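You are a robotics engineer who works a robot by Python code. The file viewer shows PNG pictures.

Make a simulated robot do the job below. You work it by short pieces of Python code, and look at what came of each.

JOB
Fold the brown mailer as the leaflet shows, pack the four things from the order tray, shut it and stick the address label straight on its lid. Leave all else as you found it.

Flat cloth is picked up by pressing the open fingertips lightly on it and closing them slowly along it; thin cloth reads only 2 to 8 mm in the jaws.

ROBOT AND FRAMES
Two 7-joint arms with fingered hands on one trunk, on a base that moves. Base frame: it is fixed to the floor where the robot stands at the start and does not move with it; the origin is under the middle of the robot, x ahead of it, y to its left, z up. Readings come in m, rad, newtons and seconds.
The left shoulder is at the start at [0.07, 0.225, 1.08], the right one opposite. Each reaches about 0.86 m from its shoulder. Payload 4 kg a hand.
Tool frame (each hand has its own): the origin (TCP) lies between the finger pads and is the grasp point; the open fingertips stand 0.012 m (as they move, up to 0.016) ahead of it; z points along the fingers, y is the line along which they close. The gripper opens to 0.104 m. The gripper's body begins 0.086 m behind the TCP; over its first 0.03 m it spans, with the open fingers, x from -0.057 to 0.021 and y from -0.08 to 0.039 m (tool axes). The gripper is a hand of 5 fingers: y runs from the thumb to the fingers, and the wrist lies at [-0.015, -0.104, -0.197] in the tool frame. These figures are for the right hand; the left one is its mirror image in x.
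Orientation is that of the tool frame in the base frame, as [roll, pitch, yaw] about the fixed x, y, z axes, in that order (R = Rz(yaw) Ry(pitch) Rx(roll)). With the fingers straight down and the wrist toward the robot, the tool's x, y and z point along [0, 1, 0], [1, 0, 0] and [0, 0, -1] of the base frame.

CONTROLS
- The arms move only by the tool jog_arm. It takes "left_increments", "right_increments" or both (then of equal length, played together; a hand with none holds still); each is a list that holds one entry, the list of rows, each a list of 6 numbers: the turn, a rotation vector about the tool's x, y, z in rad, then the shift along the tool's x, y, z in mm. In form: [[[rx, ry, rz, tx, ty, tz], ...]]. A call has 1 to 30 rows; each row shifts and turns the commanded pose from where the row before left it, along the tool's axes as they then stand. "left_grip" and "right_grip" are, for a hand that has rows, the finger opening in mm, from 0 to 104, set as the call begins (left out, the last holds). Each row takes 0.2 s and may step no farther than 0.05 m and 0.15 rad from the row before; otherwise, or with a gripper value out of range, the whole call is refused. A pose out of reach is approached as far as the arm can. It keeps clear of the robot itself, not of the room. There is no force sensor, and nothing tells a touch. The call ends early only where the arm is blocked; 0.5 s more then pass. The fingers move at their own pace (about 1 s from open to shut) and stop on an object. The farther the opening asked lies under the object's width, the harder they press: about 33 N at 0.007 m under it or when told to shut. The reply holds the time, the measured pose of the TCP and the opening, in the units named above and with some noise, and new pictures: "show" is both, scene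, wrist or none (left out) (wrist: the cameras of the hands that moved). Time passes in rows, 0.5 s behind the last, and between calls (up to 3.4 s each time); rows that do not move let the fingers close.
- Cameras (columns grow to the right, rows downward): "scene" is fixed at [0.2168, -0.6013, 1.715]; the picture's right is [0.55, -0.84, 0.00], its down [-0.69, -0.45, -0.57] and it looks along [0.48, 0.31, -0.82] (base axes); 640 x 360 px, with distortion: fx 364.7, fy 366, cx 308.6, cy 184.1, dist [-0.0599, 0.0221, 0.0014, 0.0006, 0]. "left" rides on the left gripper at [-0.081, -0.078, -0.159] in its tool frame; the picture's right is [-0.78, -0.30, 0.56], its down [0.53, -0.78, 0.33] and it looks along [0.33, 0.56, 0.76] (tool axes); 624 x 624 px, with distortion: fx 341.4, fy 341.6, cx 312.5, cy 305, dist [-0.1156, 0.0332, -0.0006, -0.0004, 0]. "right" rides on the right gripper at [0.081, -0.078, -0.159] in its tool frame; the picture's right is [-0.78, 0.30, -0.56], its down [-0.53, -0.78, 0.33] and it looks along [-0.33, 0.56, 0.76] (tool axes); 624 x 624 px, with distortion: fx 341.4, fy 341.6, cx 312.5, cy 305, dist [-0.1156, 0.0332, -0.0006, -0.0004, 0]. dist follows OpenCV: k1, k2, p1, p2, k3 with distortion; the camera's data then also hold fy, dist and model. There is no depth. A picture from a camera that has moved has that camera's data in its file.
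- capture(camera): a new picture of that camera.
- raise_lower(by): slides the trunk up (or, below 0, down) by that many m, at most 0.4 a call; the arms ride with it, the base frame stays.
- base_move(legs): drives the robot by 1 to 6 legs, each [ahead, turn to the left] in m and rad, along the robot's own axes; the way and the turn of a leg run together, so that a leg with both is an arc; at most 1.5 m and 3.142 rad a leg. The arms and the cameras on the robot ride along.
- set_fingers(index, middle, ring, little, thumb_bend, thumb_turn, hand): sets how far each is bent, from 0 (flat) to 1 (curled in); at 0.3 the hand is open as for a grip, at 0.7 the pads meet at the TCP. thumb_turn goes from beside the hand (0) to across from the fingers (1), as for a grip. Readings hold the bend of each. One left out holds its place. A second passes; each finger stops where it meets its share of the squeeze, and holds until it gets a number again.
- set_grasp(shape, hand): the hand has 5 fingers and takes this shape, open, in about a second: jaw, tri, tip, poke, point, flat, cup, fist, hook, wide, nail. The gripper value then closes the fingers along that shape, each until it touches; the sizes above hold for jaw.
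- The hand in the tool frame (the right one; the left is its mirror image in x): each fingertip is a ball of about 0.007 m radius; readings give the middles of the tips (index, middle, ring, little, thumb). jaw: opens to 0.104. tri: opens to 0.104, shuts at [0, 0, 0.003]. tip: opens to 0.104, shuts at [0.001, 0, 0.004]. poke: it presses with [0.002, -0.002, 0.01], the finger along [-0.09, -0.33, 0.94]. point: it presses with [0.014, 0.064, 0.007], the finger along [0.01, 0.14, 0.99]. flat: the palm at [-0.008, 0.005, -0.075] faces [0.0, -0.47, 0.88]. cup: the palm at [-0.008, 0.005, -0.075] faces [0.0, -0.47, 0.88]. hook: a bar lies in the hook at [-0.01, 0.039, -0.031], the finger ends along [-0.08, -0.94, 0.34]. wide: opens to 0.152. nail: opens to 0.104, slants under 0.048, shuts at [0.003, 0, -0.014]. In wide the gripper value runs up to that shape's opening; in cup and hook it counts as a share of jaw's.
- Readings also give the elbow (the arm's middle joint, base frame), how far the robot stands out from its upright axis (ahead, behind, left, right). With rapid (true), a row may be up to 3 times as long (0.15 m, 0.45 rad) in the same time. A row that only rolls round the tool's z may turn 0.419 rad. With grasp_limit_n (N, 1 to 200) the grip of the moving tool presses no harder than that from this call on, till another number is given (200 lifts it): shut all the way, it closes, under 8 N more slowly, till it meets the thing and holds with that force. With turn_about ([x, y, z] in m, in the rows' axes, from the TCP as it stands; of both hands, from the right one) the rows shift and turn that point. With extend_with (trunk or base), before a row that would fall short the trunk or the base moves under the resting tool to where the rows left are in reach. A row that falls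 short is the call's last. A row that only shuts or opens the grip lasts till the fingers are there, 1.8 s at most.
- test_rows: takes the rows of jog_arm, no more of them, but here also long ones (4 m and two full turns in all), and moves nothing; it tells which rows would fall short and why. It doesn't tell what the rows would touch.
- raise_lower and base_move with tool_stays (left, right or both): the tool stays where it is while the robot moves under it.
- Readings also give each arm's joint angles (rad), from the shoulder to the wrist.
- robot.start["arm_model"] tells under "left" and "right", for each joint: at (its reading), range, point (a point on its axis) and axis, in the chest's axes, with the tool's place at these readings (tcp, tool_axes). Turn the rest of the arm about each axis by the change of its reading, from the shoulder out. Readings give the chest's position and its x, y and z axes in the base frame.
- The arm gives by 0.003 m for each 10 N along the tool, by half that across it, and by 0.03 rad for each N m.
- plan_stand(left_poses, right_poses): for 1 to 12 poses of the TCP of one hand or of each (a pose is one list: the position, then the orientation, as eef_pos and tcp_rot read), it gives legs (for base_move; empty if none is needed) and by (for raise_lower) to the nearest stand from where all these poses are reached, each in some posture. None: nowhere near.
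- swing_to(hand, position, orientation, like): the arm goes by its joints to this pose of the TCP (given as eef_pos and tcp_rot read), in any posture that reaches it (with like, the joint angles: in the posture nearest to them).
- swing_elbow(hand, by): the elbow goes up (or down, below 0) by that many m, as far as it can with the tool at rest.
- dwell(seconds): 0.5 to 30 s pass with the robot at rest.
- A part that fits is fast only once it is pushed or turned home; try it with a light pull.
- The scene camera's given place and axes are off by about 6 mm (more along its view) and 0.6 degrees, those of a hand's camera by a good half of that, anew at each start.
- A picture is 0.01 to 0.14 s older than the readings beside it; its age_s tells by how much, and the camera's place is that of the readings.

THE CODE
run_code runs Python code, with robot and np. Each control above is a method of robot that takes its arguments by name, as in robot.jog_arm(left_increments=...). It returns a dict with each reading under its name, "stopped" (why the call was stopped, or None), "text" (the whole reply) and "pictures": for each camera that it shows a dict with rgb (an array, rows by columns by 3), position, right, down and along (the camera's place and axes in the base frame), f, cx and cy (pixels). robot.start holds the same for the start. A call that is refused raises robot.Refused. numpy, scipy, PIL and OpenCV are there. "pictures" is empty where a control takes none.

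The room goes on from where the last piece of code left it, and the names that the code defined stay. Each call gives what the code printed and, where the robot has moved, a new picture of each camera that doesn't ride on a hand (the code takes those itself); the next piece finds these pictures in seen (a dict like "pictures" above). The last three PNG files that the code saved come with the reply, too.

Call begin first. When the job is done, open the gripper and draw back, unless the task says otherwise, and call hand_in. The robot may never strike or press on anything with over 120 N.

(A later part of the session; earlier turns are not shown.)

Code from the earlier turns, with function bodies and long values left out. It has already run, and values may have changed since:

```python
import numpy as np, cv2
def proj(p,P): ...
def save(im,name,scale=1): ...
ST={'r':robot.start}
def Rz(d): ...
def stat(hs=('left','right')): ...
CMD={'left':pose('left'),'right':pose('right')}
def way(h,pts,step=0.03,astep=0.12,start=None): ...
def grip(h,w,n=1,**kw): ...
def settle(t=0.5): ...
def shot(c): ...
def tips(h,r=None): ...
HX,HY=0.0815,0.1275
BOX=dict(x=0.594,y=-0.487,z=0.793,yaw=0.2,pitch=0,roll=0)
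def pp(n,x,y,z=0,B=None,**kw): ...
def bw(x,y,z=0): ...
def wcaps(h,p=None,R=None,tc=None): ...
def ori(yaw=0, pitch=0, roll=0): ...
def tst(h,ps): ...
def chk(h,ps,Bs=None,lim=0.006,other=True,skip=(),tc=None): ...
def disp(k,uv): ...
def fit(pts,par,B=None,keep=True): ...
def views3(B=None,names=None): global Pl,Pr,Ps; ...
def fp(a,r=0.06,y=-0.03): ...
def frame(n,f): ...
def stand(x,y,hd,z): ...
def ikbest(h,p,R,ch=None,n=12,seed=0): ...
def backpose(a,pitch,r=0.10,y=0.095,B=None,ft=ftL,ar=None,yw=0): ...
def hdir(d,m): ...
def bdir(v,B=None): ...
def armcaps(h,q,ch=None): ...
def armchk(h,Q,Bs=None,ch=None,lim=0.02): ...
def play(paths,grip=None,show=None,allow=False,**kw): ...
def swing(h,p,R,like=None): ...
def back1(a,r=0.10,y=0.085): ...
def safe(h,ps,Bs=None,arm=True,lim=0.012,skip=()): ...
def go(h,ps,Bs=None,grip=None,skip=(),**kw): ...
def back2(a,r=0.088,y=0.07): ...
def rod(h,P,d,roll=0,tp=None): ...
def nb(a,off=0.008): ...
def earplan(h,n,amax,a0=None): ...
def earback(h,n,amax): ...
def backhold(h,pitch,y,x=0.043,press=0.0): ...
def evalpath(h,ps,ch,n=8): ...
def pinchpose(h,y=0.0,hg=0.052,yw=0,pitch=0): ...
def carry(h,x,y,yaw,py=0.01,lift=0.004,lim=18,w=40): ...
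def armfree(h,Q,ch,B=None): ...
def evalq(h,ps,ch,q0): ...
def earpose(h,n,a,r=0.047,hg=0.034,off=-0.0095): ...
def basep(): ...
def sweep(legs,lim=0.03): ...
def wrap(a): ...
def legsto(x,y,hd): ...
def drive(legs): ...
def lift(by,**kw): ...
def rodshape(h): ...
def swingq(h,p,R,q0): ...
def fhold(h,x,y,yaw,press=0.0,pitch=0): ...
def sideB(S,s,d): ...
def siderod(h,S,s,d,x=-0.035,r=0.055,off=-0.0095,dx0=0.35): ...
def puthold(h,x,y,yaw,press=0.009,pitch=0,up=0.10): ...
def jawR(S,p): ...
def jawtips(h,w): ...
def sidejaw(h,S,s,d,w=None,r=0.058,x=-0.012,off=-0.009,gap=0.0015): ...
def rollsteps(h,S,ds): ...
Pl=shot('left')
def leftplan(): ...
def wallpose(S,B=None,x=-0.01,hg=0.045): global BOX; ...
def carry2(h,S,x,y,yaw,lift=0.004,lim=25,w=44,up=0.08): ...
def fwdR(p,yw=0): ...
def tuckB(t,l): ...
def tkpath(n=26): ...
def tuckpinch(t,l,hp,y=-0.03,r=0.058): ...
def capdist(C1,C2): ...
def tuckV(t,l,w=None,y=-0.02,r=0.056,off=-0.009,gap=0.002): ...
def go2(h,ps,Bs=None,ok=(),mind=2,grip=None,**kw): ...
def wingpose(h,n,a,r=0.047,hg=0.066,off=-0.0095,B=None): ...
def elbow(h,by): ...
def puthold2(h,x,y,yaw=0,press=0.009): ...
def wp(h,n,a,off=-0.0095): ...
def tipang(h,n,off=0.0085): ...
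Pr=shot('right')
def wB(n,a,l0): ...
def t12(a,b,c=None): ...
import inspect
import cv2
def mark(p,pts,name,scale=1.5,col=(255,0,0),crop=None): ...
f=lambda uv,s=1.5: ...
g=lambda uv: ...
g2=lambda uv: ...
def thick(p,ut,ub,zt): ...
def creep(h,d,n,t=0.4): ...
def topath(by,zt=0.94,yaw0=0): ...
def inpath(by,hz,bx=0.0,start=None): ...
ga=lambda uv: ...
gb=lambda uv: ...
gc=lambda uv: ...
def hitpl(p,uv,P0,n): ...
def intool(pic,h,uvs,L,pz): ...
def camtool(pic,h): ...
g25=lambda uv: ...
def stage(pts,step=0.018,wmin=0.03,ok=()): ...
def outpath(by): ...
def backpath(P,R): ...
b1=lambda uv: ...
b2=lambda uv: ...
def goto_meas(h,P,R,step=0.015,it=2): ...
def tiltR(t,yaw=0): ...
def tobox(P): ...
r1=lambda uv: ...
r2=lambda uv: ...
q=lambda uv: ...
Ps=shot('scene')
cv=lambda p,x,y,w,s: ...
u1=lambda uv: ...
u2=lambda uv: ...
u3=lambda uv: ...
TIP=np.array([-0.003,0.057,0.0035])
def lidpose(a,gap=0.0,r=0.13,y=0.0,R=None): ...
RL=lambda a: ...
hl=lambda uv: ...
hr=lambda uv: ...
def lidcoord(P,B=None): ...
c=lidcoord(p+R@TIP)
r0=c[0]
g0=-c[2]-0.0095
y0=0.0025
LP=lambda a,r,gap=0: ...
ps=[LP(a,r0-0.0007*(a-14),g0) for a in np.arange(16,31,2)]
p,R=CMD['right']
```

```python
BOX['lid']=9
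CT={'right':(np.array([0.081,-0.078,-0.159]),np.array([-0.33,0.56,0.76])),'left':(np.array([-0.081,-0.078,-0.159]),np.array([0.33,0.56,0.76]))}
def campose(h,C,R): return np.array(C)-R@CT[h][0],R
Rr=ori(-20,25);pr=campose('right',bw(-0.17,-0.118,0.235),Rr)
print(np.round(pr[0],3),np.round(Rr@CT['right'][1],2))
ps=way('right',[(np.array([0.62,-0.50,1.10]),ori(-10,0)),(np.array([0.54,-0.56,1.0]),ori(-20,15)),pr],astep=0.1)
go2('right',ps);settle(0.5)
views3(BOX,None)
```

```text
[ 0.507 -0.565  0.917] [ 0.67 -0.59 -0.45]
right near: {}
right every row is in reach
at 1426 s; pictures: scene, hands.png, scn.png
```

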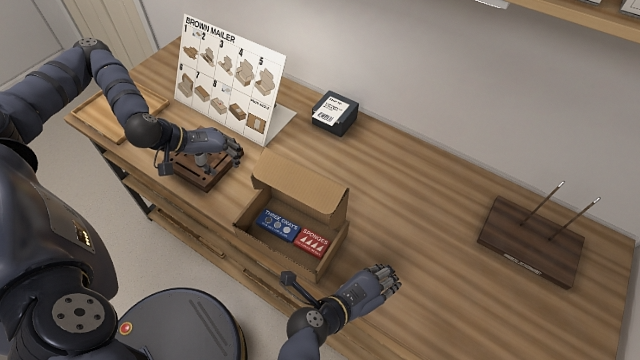

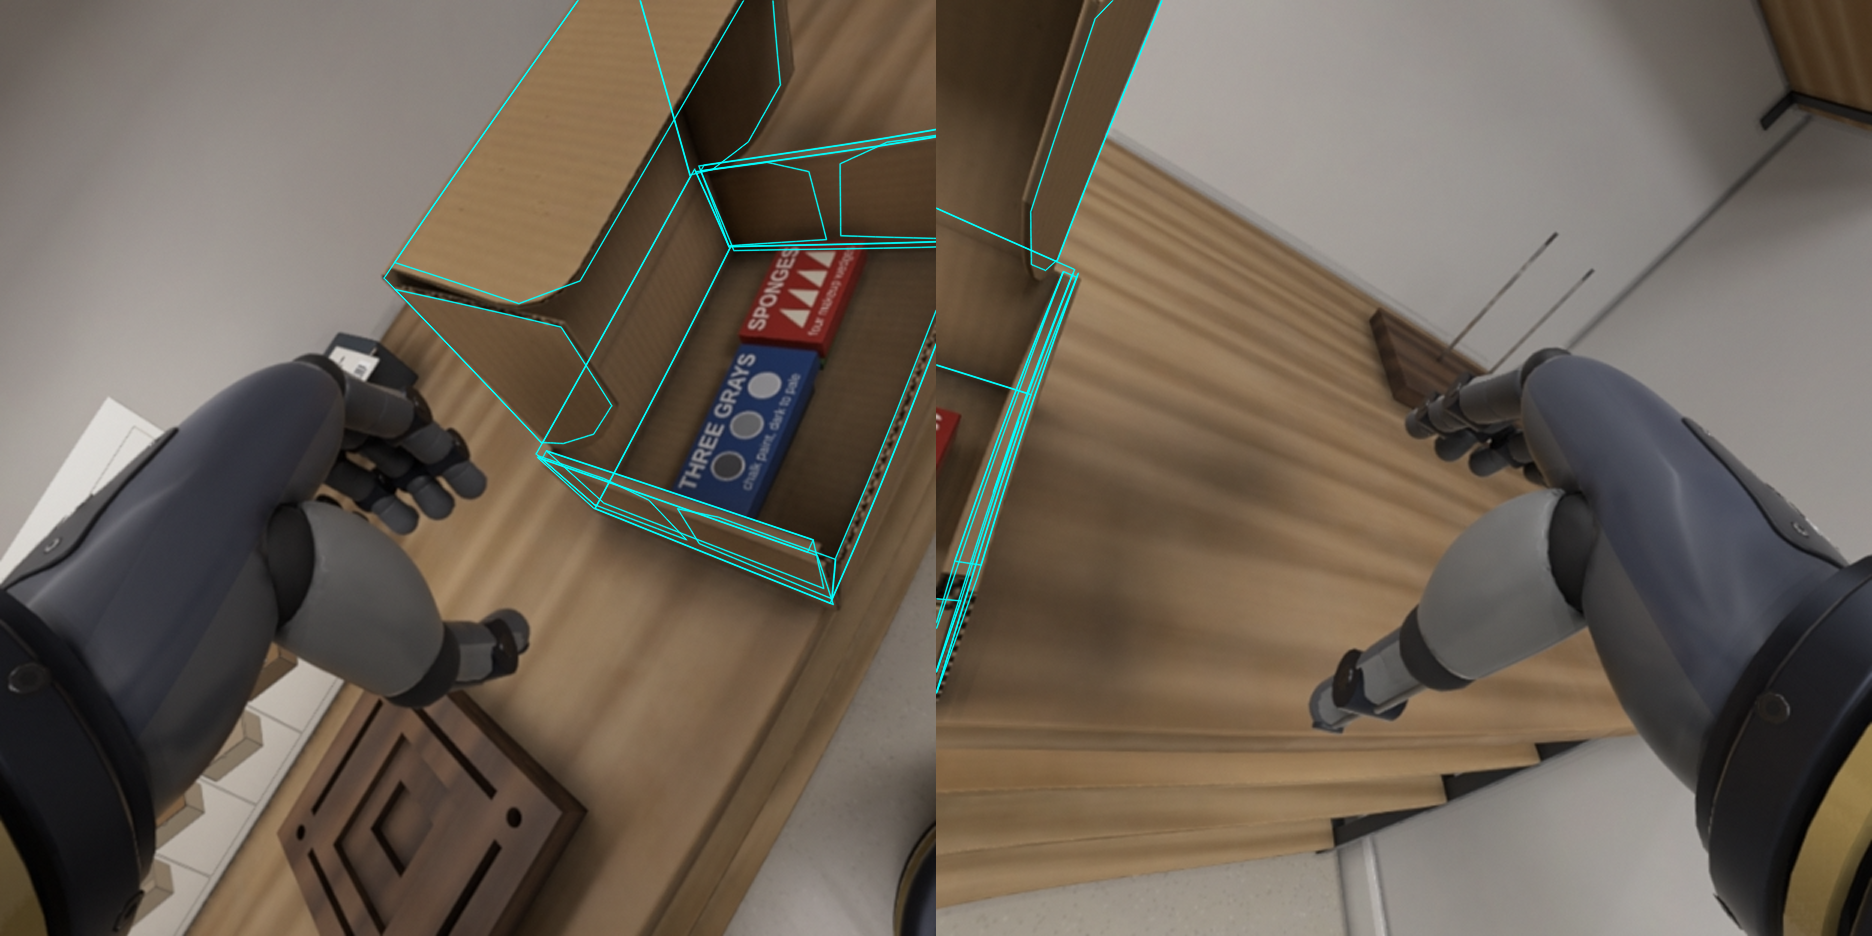

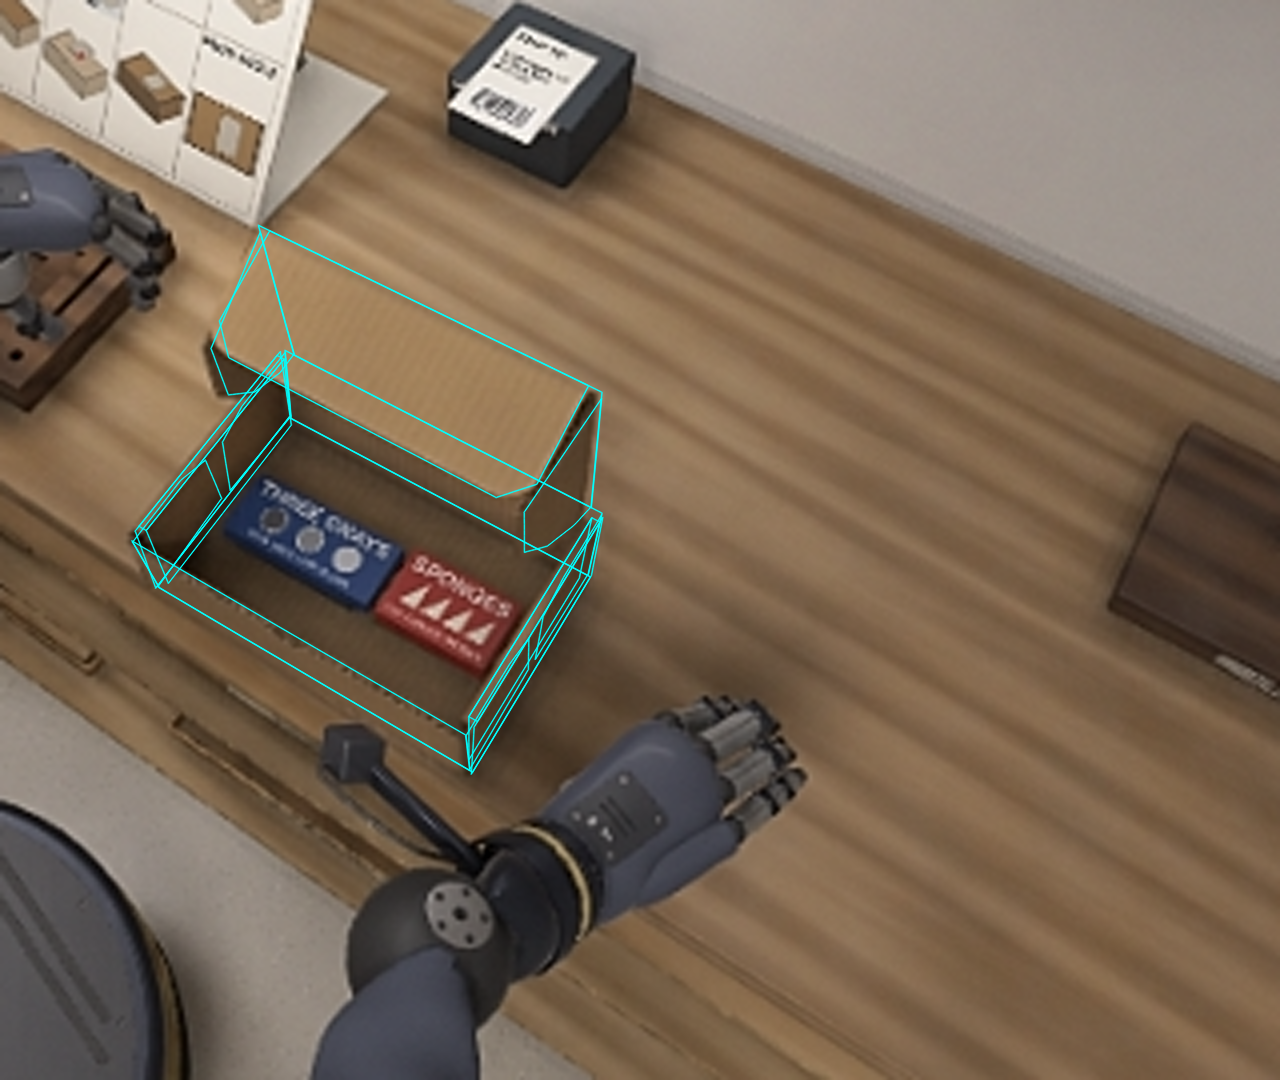

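```python
Rl=ori(5,25);pl_=campose('left',bw(-0.13,0.116,0.215),Rl)
ps=way('left',[(np.array([0.56,-0.08,0.97]),ori(-10,18)),pl_],astep=0.1)
go2('left',ps);settle(0.5);Pl=shot('left')
def zoom(p,P,w=50,s=8):
    u=np.ravel(proj(p,P)).astype(int);im=np.pad(p['rgb'],((w,w),(w,w),(0,0)))
    return cv2.resize(im[u[1]:u[1]+2*w,u[0]:u[0]+2*w],None,fx=s,fy=s,interpolation=cv2.INTER_CUBIC)
save(np.hstack([zoom(Pl,bw(0.07,0.118,0.085)),zoom(Pr,bw(0.07,-0.118,0.085))]),'l.png');save(Pl['rgb'],'s.png',1.5)
```

```text
left near: {}
left every row is in reach
at 1428 s; pictures: scene, l.png, s.png
```

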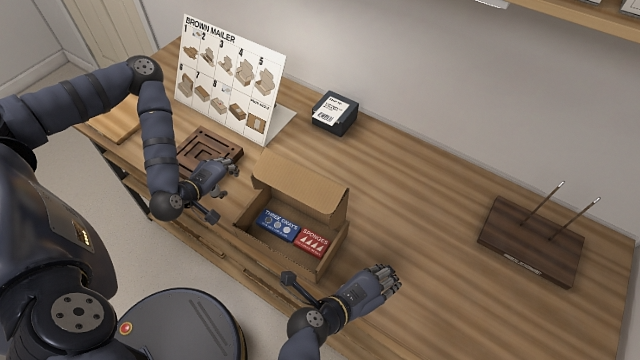

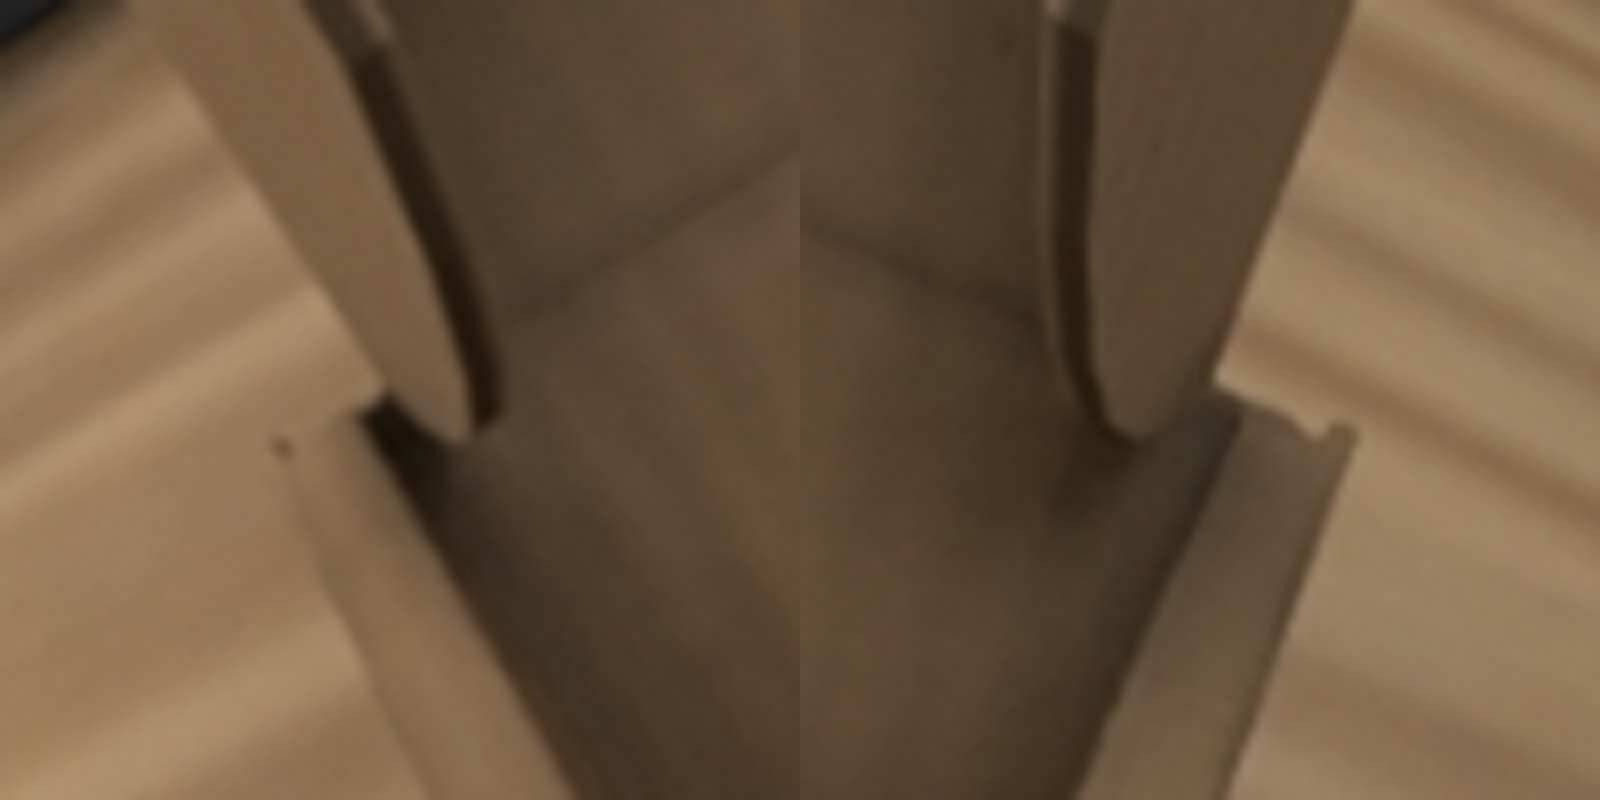

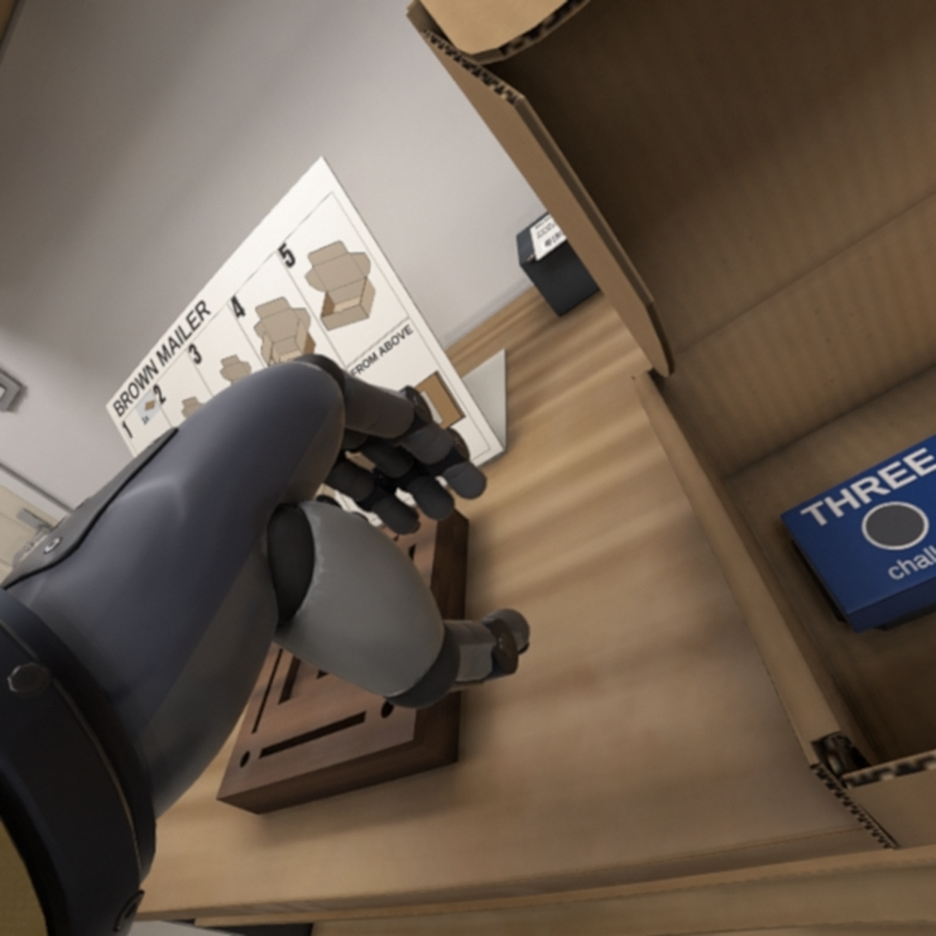

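```python
grip('left',8);settle(1.0)
print(np.round(ST['r']['left_fingertips'],4).tolist())
def stoppose(B,y=0.005,hg=0.06,gap=0.0,yw=-35,pt=52):
    R=Rz(B['yaw'])@ori(yw,pt)
    T=np.array(ST['r']['left_fingertips'])[:3]@R.T
    nx=Rz(B['yaw'])@np.array([1,0,0]);i=np.argmax(T@nx)
    P=pp('front',-(HX+hg),y,-(0.0075+0.0015+gap),B)
    return P-T[i],R
for yw,pt in((-35,52),(-25,50),(-15,48),(-45,55)):
    s0=stoppose(BOX,gap=0.02,yw=yw,pt=pt);s1=stoppose(BOX,yw=yw,pt=pt);s2=stoppose(dict(BOX,x=0.63),yw=yw,pt=pt)
    ps=way('left',[(np.array([0.50,-0.12,0.93]),ori(-20,35)),(s0[0]+[-0.02,0.03,0.05],s0[1]),s0],astep=0.1)
    print(yw,pt,np.round(s1[0],3));safe('left',ps);tst('left',ps+way('left',[s1,s2],start=s0));chk('left',[s1],lim=0.012)
```

```text
[[-0.0056, 0.0113, 0.0036], [0.0113, 0.0106, 0.0044], [0.0272, 0.0118, 0.0], [0.042, 0.0141, -0.0124], [-0.0002, -0.012, 0.0038]]
-35 52 [ 0.453 -0.335  0.843]
left near: {}
left left hand would fall short: row 7, 8, 9, 10, 11, 12 (row 7: the arm would meet the robot's body; short by 0.021 m and 0.035 rad; another posture of the arm reaches the last pose; with extend_with the robot looks for a place from which the rows are in reach)
Traceback (most recent call last):
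  File "code226", line 12, in <module>
    print(yw,pt,np.round(s1[0],3));safe('left',ps);tst('left',ps+way('left',[s1,s2],start=s0));chk('left',[s1],lim=0.012)
                                   ~~~~^^^^^^^^^^^
  File "code65", line 13, in safe
    if bad or not ok: raise RuntimeError('not safe %s'%bad)
                      ^^^^^^^^^^^^^^^^^^^^^^^^^^^^^^^^^^^^^
RuntimeError: not safe []
at 1431 s; pictures: scene
```

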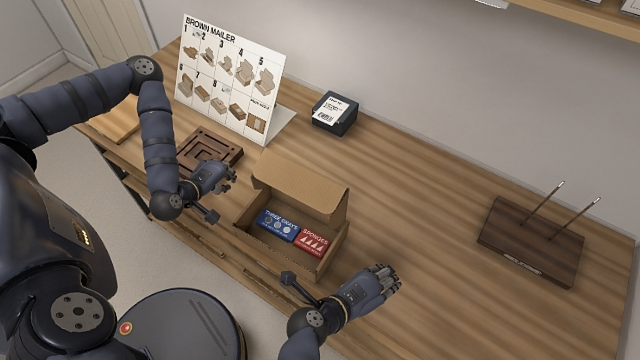

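```python
BOX.update(lid=9.5)
P,R=pinchpose('left',0.01)
ps=way('left',[(np.array([0.52,-0.14,0.95]),ori(0,10)),(P+[-0.005,0,0.075],R)],astep=0.1)
go2('left',ps,grip=44);settle(0.8)
print(chk('left',[(P,R)],lim=0.02))
carry('left',0.65,-0.318,-4,lim=15,w=44)
BOX.update(x=0.645,y=-0.311,yaw=0)
go2('left',way('left',[(np.array([0.53,-0.28,0.95]),ori(-10,0)),(np.array([0.54,-0.14,0.97]),ori(-35,10))],astep=0.1));settle(0.5)
views3(BOX,None)
```

```text
left near: {'other': ('cam', -2, 8)}
left every row is in reach
Traceback (most recent call last):
  File "code227", line 4, in <module>
    go2('left',ps,grip=44);settle(0.8)
    ~~~^^^^^^^^^^^^^^^^^^^
  File "code139", line 6, in go2
    if bad: raise RuntimeError('would touch %s'%bad)
            ^^^^^^^^^^^^^^^^^^^^^^^^^^^^^^^^^^^^^^^^
RuntimeError: would touch {'other': ('cam', -2, 8)}
at 1431 s; pictures: scene
```

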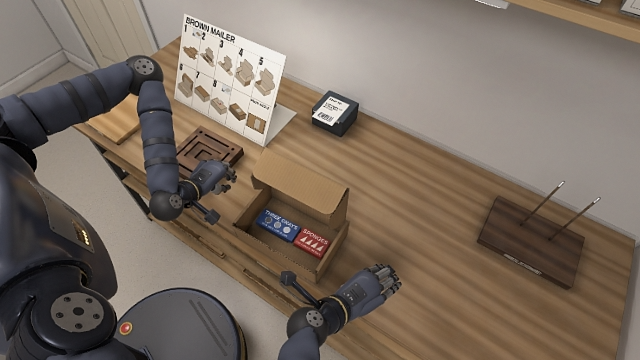

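```python
go2('right',way('right',[(np.array([0.50,-0.66,0.97]),ori(10,10))],astep=0.1));settle(0.5)
ps=way('left',[(np.array([0.52,-0.14,0.95]),ori(0,10)),(P+[-0.005,0,0.075],R)],astep=0.1)
go2('left',ps,grip=44);settle(0.8)
print(chk('left',[(P,R)],lim=0.02))
carry('left',0.65,-0.318,-4,lim=15,w=44)
BOX.update(x=0.645,y=-0.311,yaw=0)
go2('left',way('left',[(np.array([0.53,-0.28,0.95]),ori(-10,0)),(np.array([0.54,-0.14,0.97]),ori(-35,10))],astep=0.1));settle(0.5)
views3(BOX,None)
```

```text
right near: {}
right every row is in reach
left near: {}
left every row is in reach
left near: {'front': ('f02', 19, 0)}
{'front': ('f02', 19, 0)}
left every row is in reach
w 0.0001
left near: {}
left every row is in reach
at 1449 s; pictures: scene, hands.png, scn.png
```

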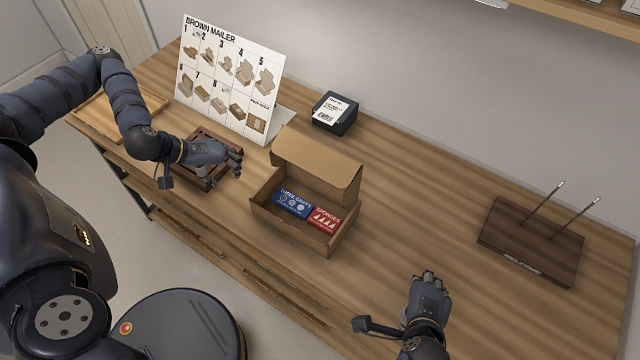

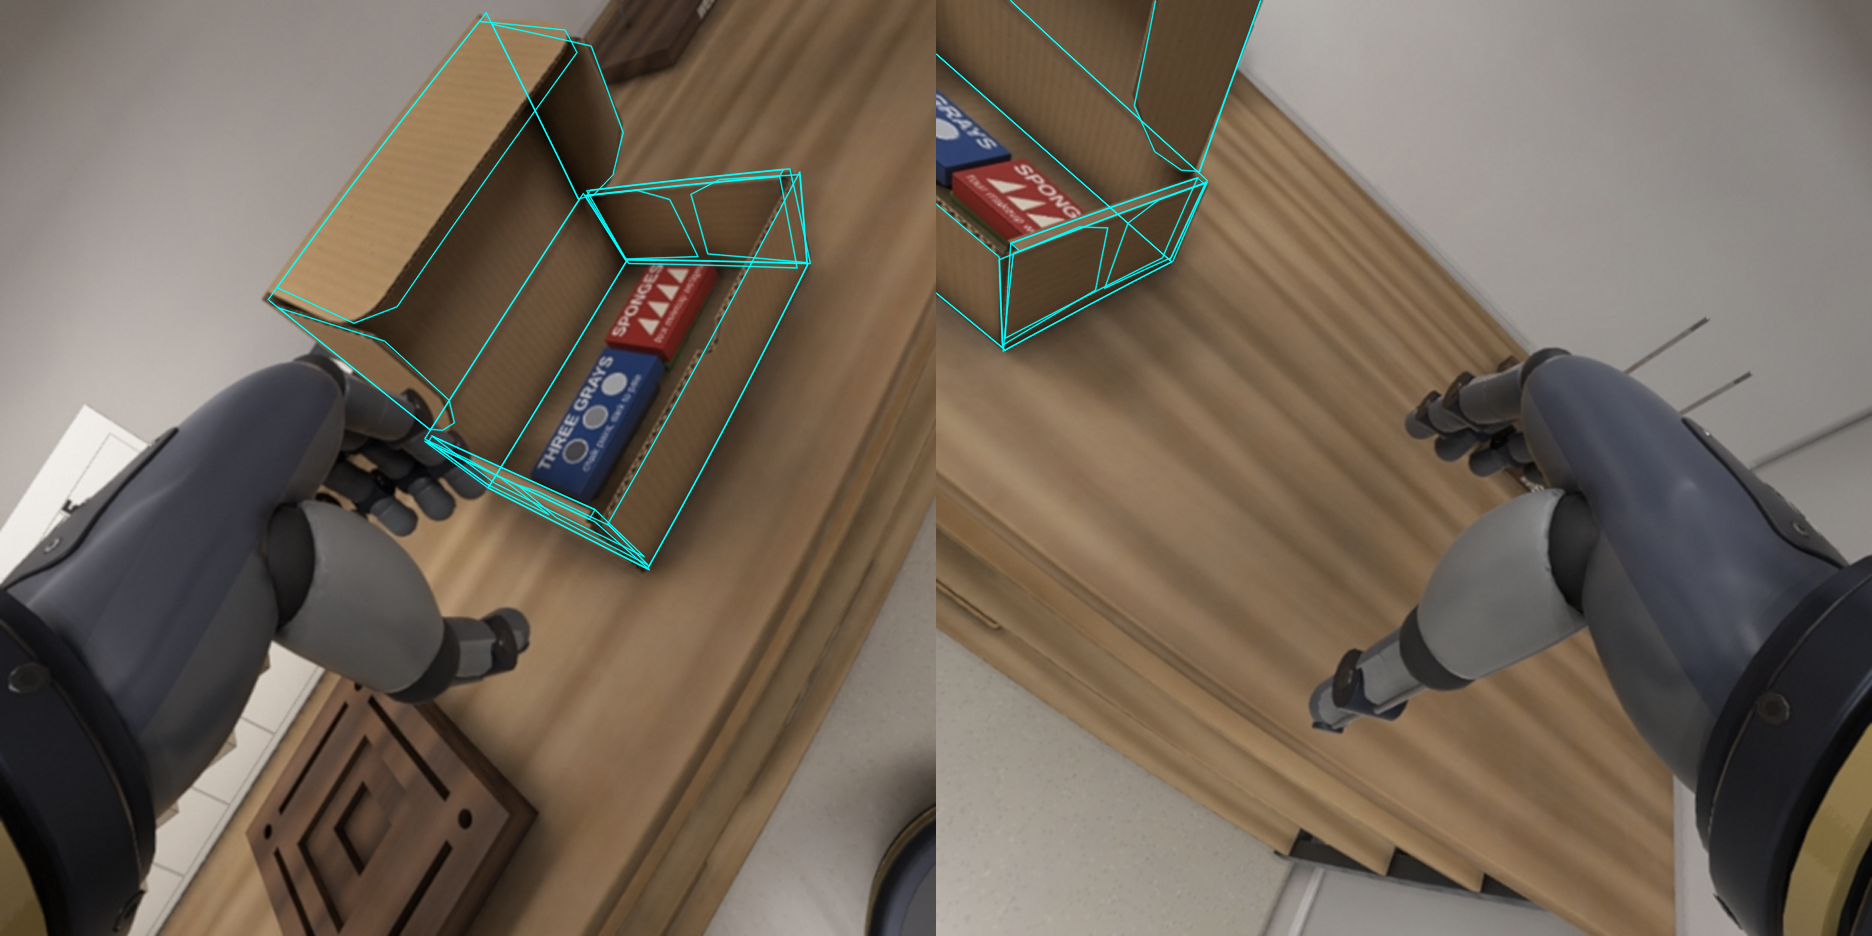

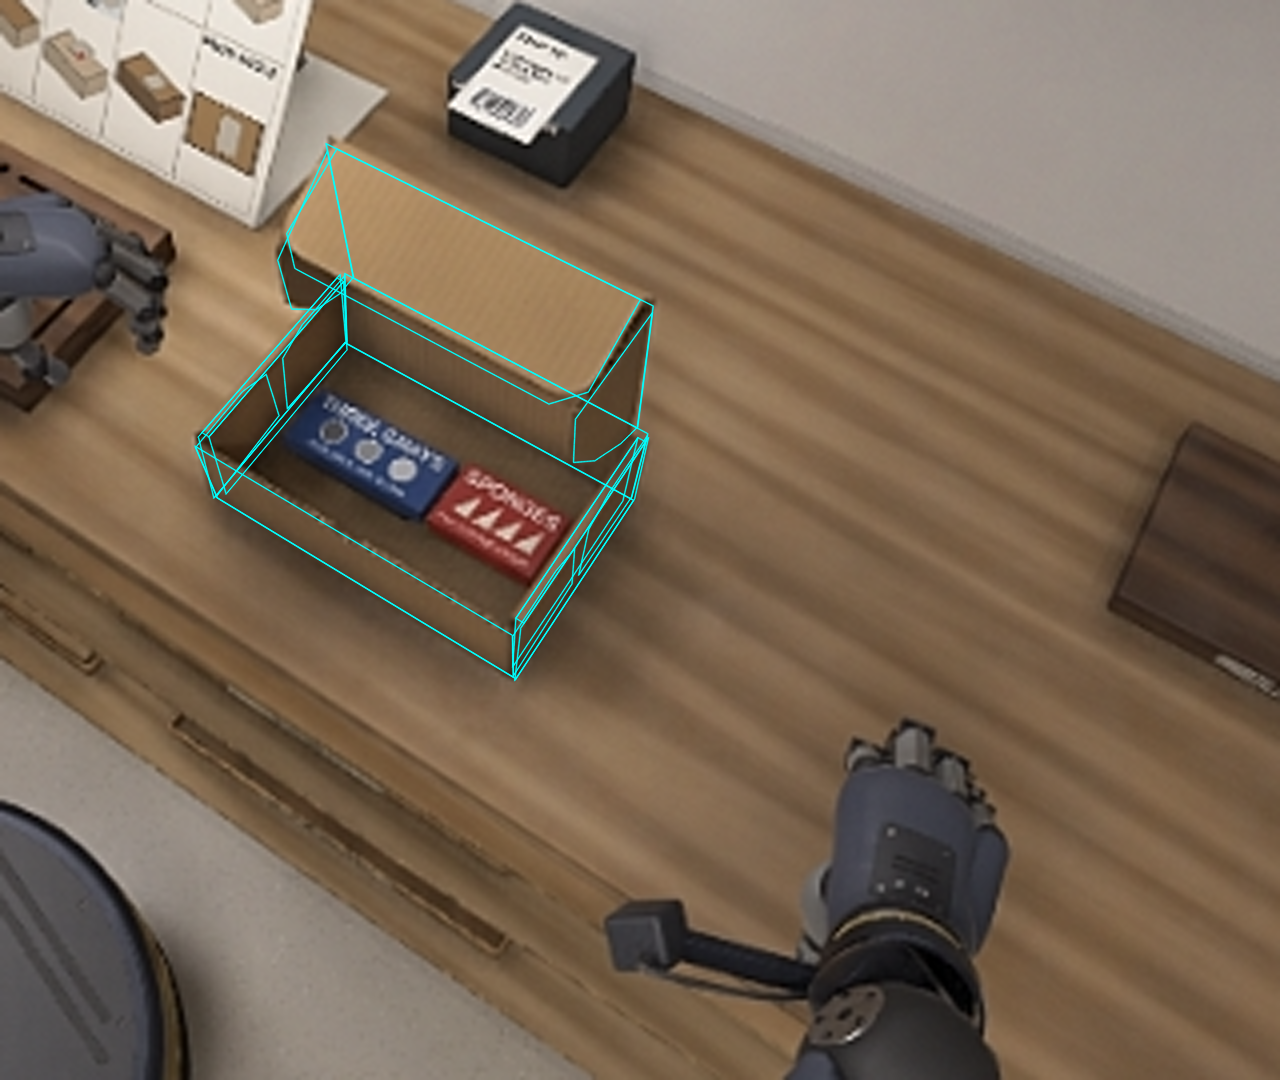

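```python
BOX.update(lid=8,front=87)
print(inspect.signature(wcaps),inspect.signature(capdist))
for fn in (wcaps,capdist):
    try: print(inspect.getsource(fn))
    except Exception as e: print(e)
grip('left',8);settle(1.0)
for yw,pt,y in((-35,52,0.02),(-45,55,0.02),(-55,55,0.02),(-60,45,0.02),(-25,50,0.02)):
    s0=stoppose(BOX,gap=0.02,yw=yw,pt=pt,y=y);s1=stoppose(BOX,yw=yw,pt=pt,y=y)
    ps=way('left',[(s0[0]+[-0.01,0.06,0.07],s0[1]),s0,s1],astep=0.1)
    print(yw,pt,np.round(s1[0],3));tst('left',ps);chk('left',[s1],lim=0.012)
```

```text
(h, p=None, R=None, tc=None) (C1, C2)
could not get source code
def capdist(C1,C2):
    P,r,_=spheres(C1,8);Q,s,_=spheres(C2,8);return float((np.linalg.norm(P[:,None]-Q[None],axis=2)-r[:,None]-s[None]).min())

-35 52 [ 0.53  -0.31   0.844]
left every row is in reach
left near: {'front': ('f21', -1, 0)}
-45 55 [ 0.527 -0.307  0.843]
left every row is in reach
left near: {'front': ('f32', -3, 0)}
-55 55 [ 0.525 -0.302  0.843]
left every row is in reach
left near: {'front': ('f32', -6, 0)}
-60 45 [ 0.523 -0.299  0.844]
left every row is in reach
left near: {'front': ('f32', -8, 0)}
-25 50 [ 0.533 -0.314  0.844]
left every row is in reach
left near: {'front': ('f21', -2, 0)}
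at 1451 s; pictures: scene
```

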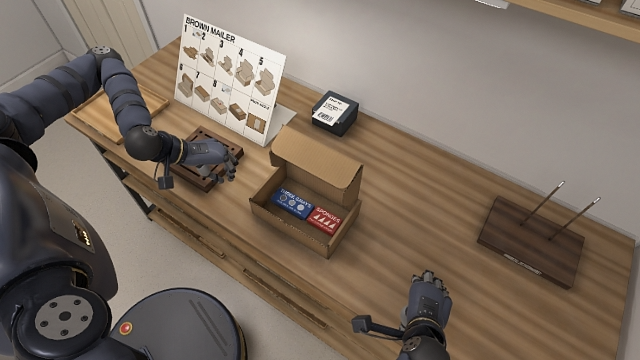

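```python
s0=stoppose(BOX,gap=0.025,yw=-35,pt=54,y=0.02);s1=stoppose(BOX,gap=0.002,yw=-35,pt=54,y=0.02)
go2('left',way('left',[(s0[0]+[-0.01,0.06,0.07],s0[1]),s0],astep=0.1));settle(0.5)
go2('left',way('left',[s1],step=0.006),ok=('front',));settle(0.5);stat(('left',))
RL=lambda a:Rz(BOX['yaw'])@ori(0,np.interp(a,[0,40,93],[-20,-15,-5]))
LP=lambda a,gap=0,r=0.137:lidpose(a,gap,r=r,y=0.005,R=RL(a))
CL=wcaps('left')
print([(a,round(capdist(CL,wcaps('right',*LP(a)))*1000)) for a in range(10,94,10)])
p0,R0=LP(8,0.015)
pre=way('right',[(np.array([0.52,-0.58,1.06]),ori(0,0)),(np.array([0.62,-0.45,1.10]),ori(0,-10)),(p0+[0,0,0.075],R0)],astep=0.1)
dn=way('right',[(p0,R0)],step=0.012,start=pre[-1])
As=np.arange(8,94,4);arc=[LP(a) for a in As]
print(safe('right',pre+dn));tst('right',pre+dn+arc)
chk('right',arc,[dict(BOX,lid=a) for a in As],lim=0.012)
```

```text
left near: {}
left every row is in reach
left near: {'front': ('f21', 1, 3)}
left every row is in reach
left [ 0.5267 -0.3104  0.8431] [2.204 0.003 0.961] w 0.0073 q [ 0.84   0.082 -1.946  1.58  -0.827 -1.477  1.901] elb [0.4824, 0.0859, 0.9872]
t 1456.3 base [0.1161, -0.0429, -0.297] chest [0.1167, -0.0432, 1.2134]
[(10, 160), (20, 144), (30, 124), (40, 102), (50, 79), (60, 55), (70, 29), (80, 3), (90, -10)]
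right near: {}
right every row is in reach
{}
right every row is in reach
right near: {'lid': ('f12', 1, 0), 'tuck': ('f21', 9, 0), 'other': ('t1', -21, 21)}
at 1456 s; pictures: scene
```

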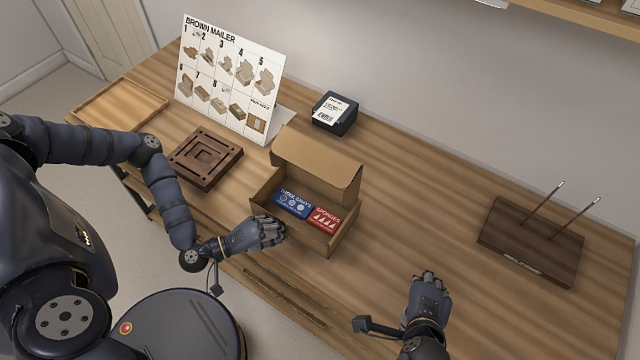

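```python
go2('right',pre);settle(0.5);go2('right',dn);settle(0.5)
play({'right':[LP(8,0.007)]+[LP(a) for a in np.arange(8,31,2)]});settle(0.6);BOX['lid']=30
print(np.round(ST['r']['right_fingertips'],4)[:3].tolist(),np.round(ST['r']['left_fingertips'],4)[:3].tolist())
views3(BOX,None)
```

```text
right near: {}
right every row is in reach
right at [ 0.6933 -0.3017  1.1124] err mm [2.7 1.3 1. ] deg [-0.2  0.3 -0.2] w 0.0955
right near: {}
right every row is in reach
[[0.0052, 0.047, 0.0052], [-0.0106, 0.0569, 0.004], [-0.0281, 0.0579, 0.0006]] [[-0.0061, 0.0106, 0.0039], [0.0108, 0.0123, 0.0045], [0.0275, 0.0115, 0.0016]]
at 1467 s; pictures: scene, hands.png, scn.png
```

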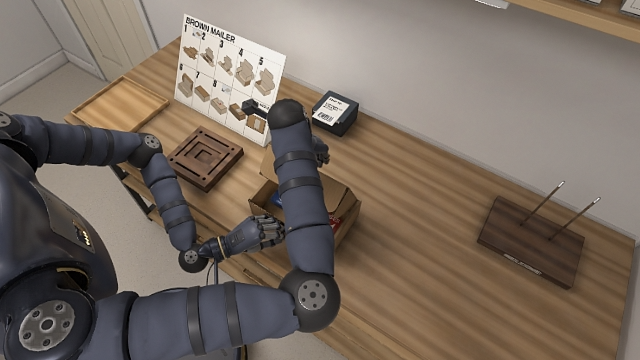

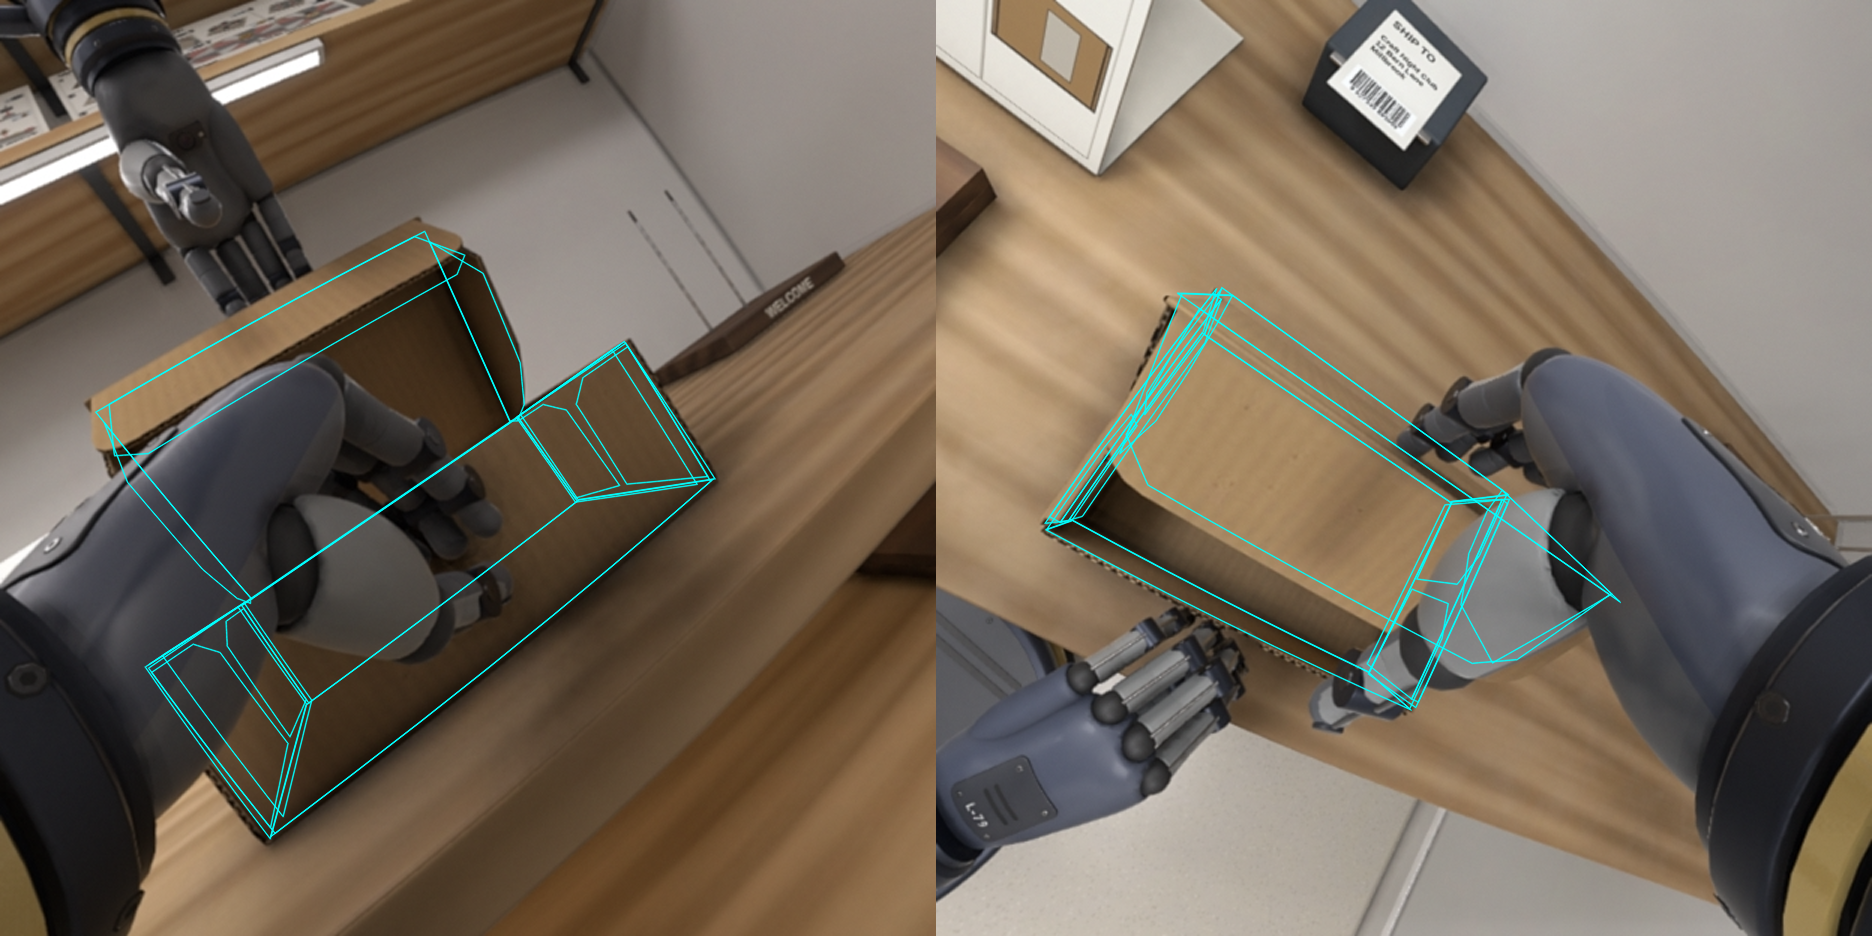

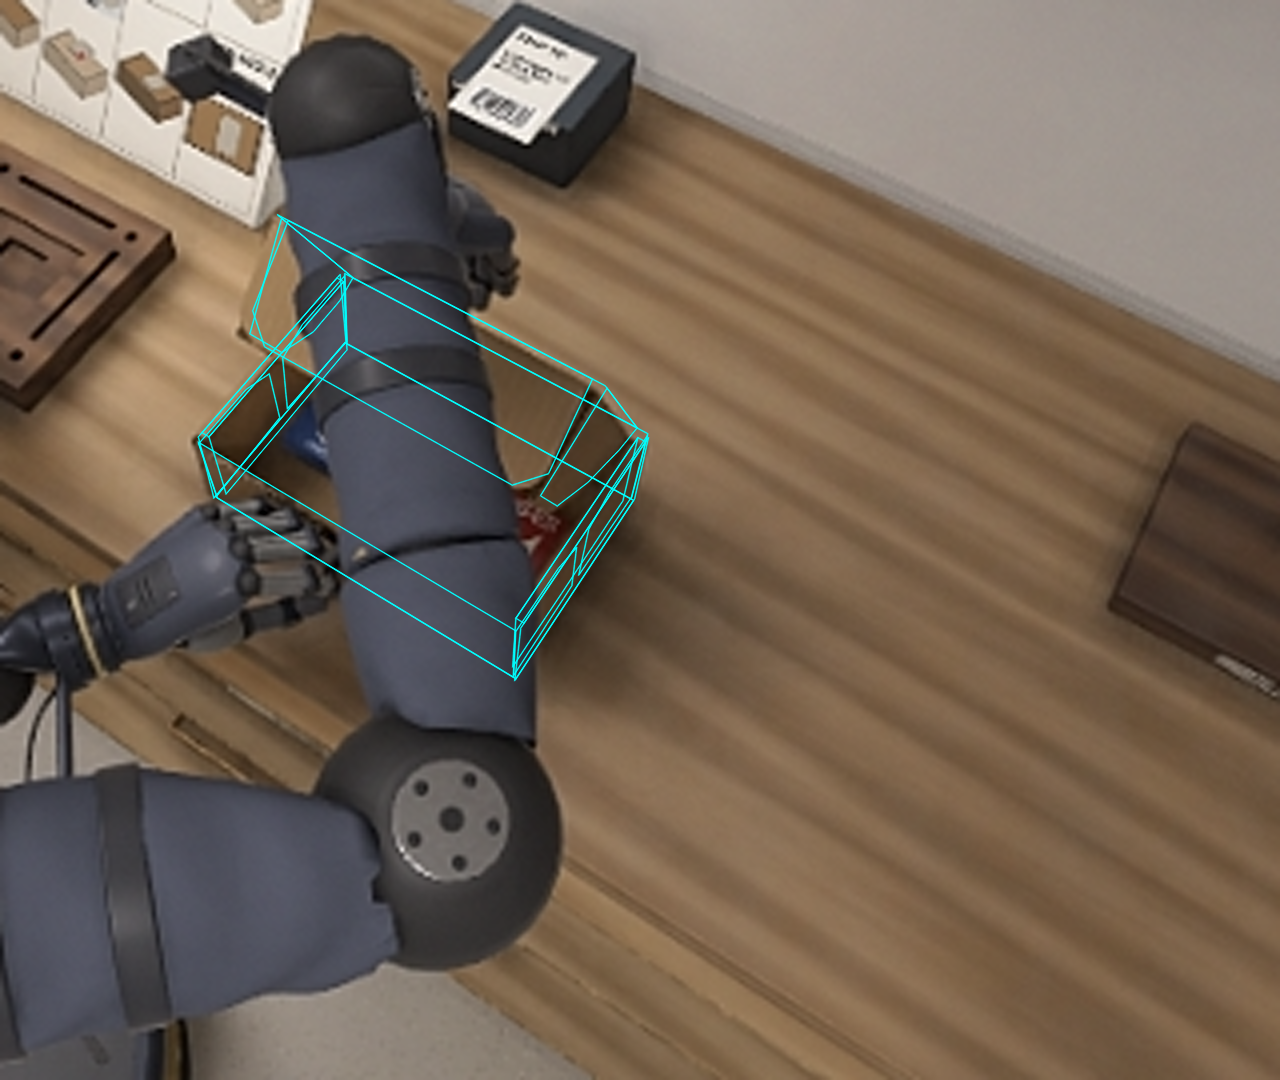

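```python
B=dict(BOX)
fit([('h',(86,402),'lid',(0.3225,0.1175)),('h',(418,218),'lid',(0.3225,-0.1175)),('h',(1165,298),'lid',(0.3225,0.1175)),('h',(268,843),'floor',(-0.0825,0.1285)),('h',(713,484),'floor',(-0.0825,-0.1285)),
 ('h',(630,340),'front',(-0.1645,-0.1255)),('h',(1043,530),'front',(-0.1645,0.1255))],['x','y','yaw','lid','back','front'],B,False)
save(Pl['rgb'][100:600,30:530],'l.png',2.5);save(Ps['rgb'][130:290,230:390],'s.png',6)
```

```text
{'x': 0.6452, 'y': -0.3103, 'yaw': -0.3, 'lid': 0.1, 'back': 107.8, 'front': 85.4} res [0.9 1.6 0.5 2.6 3.7 2.7 1.1]
at 1467 s; pictures: l.png, s.png
```

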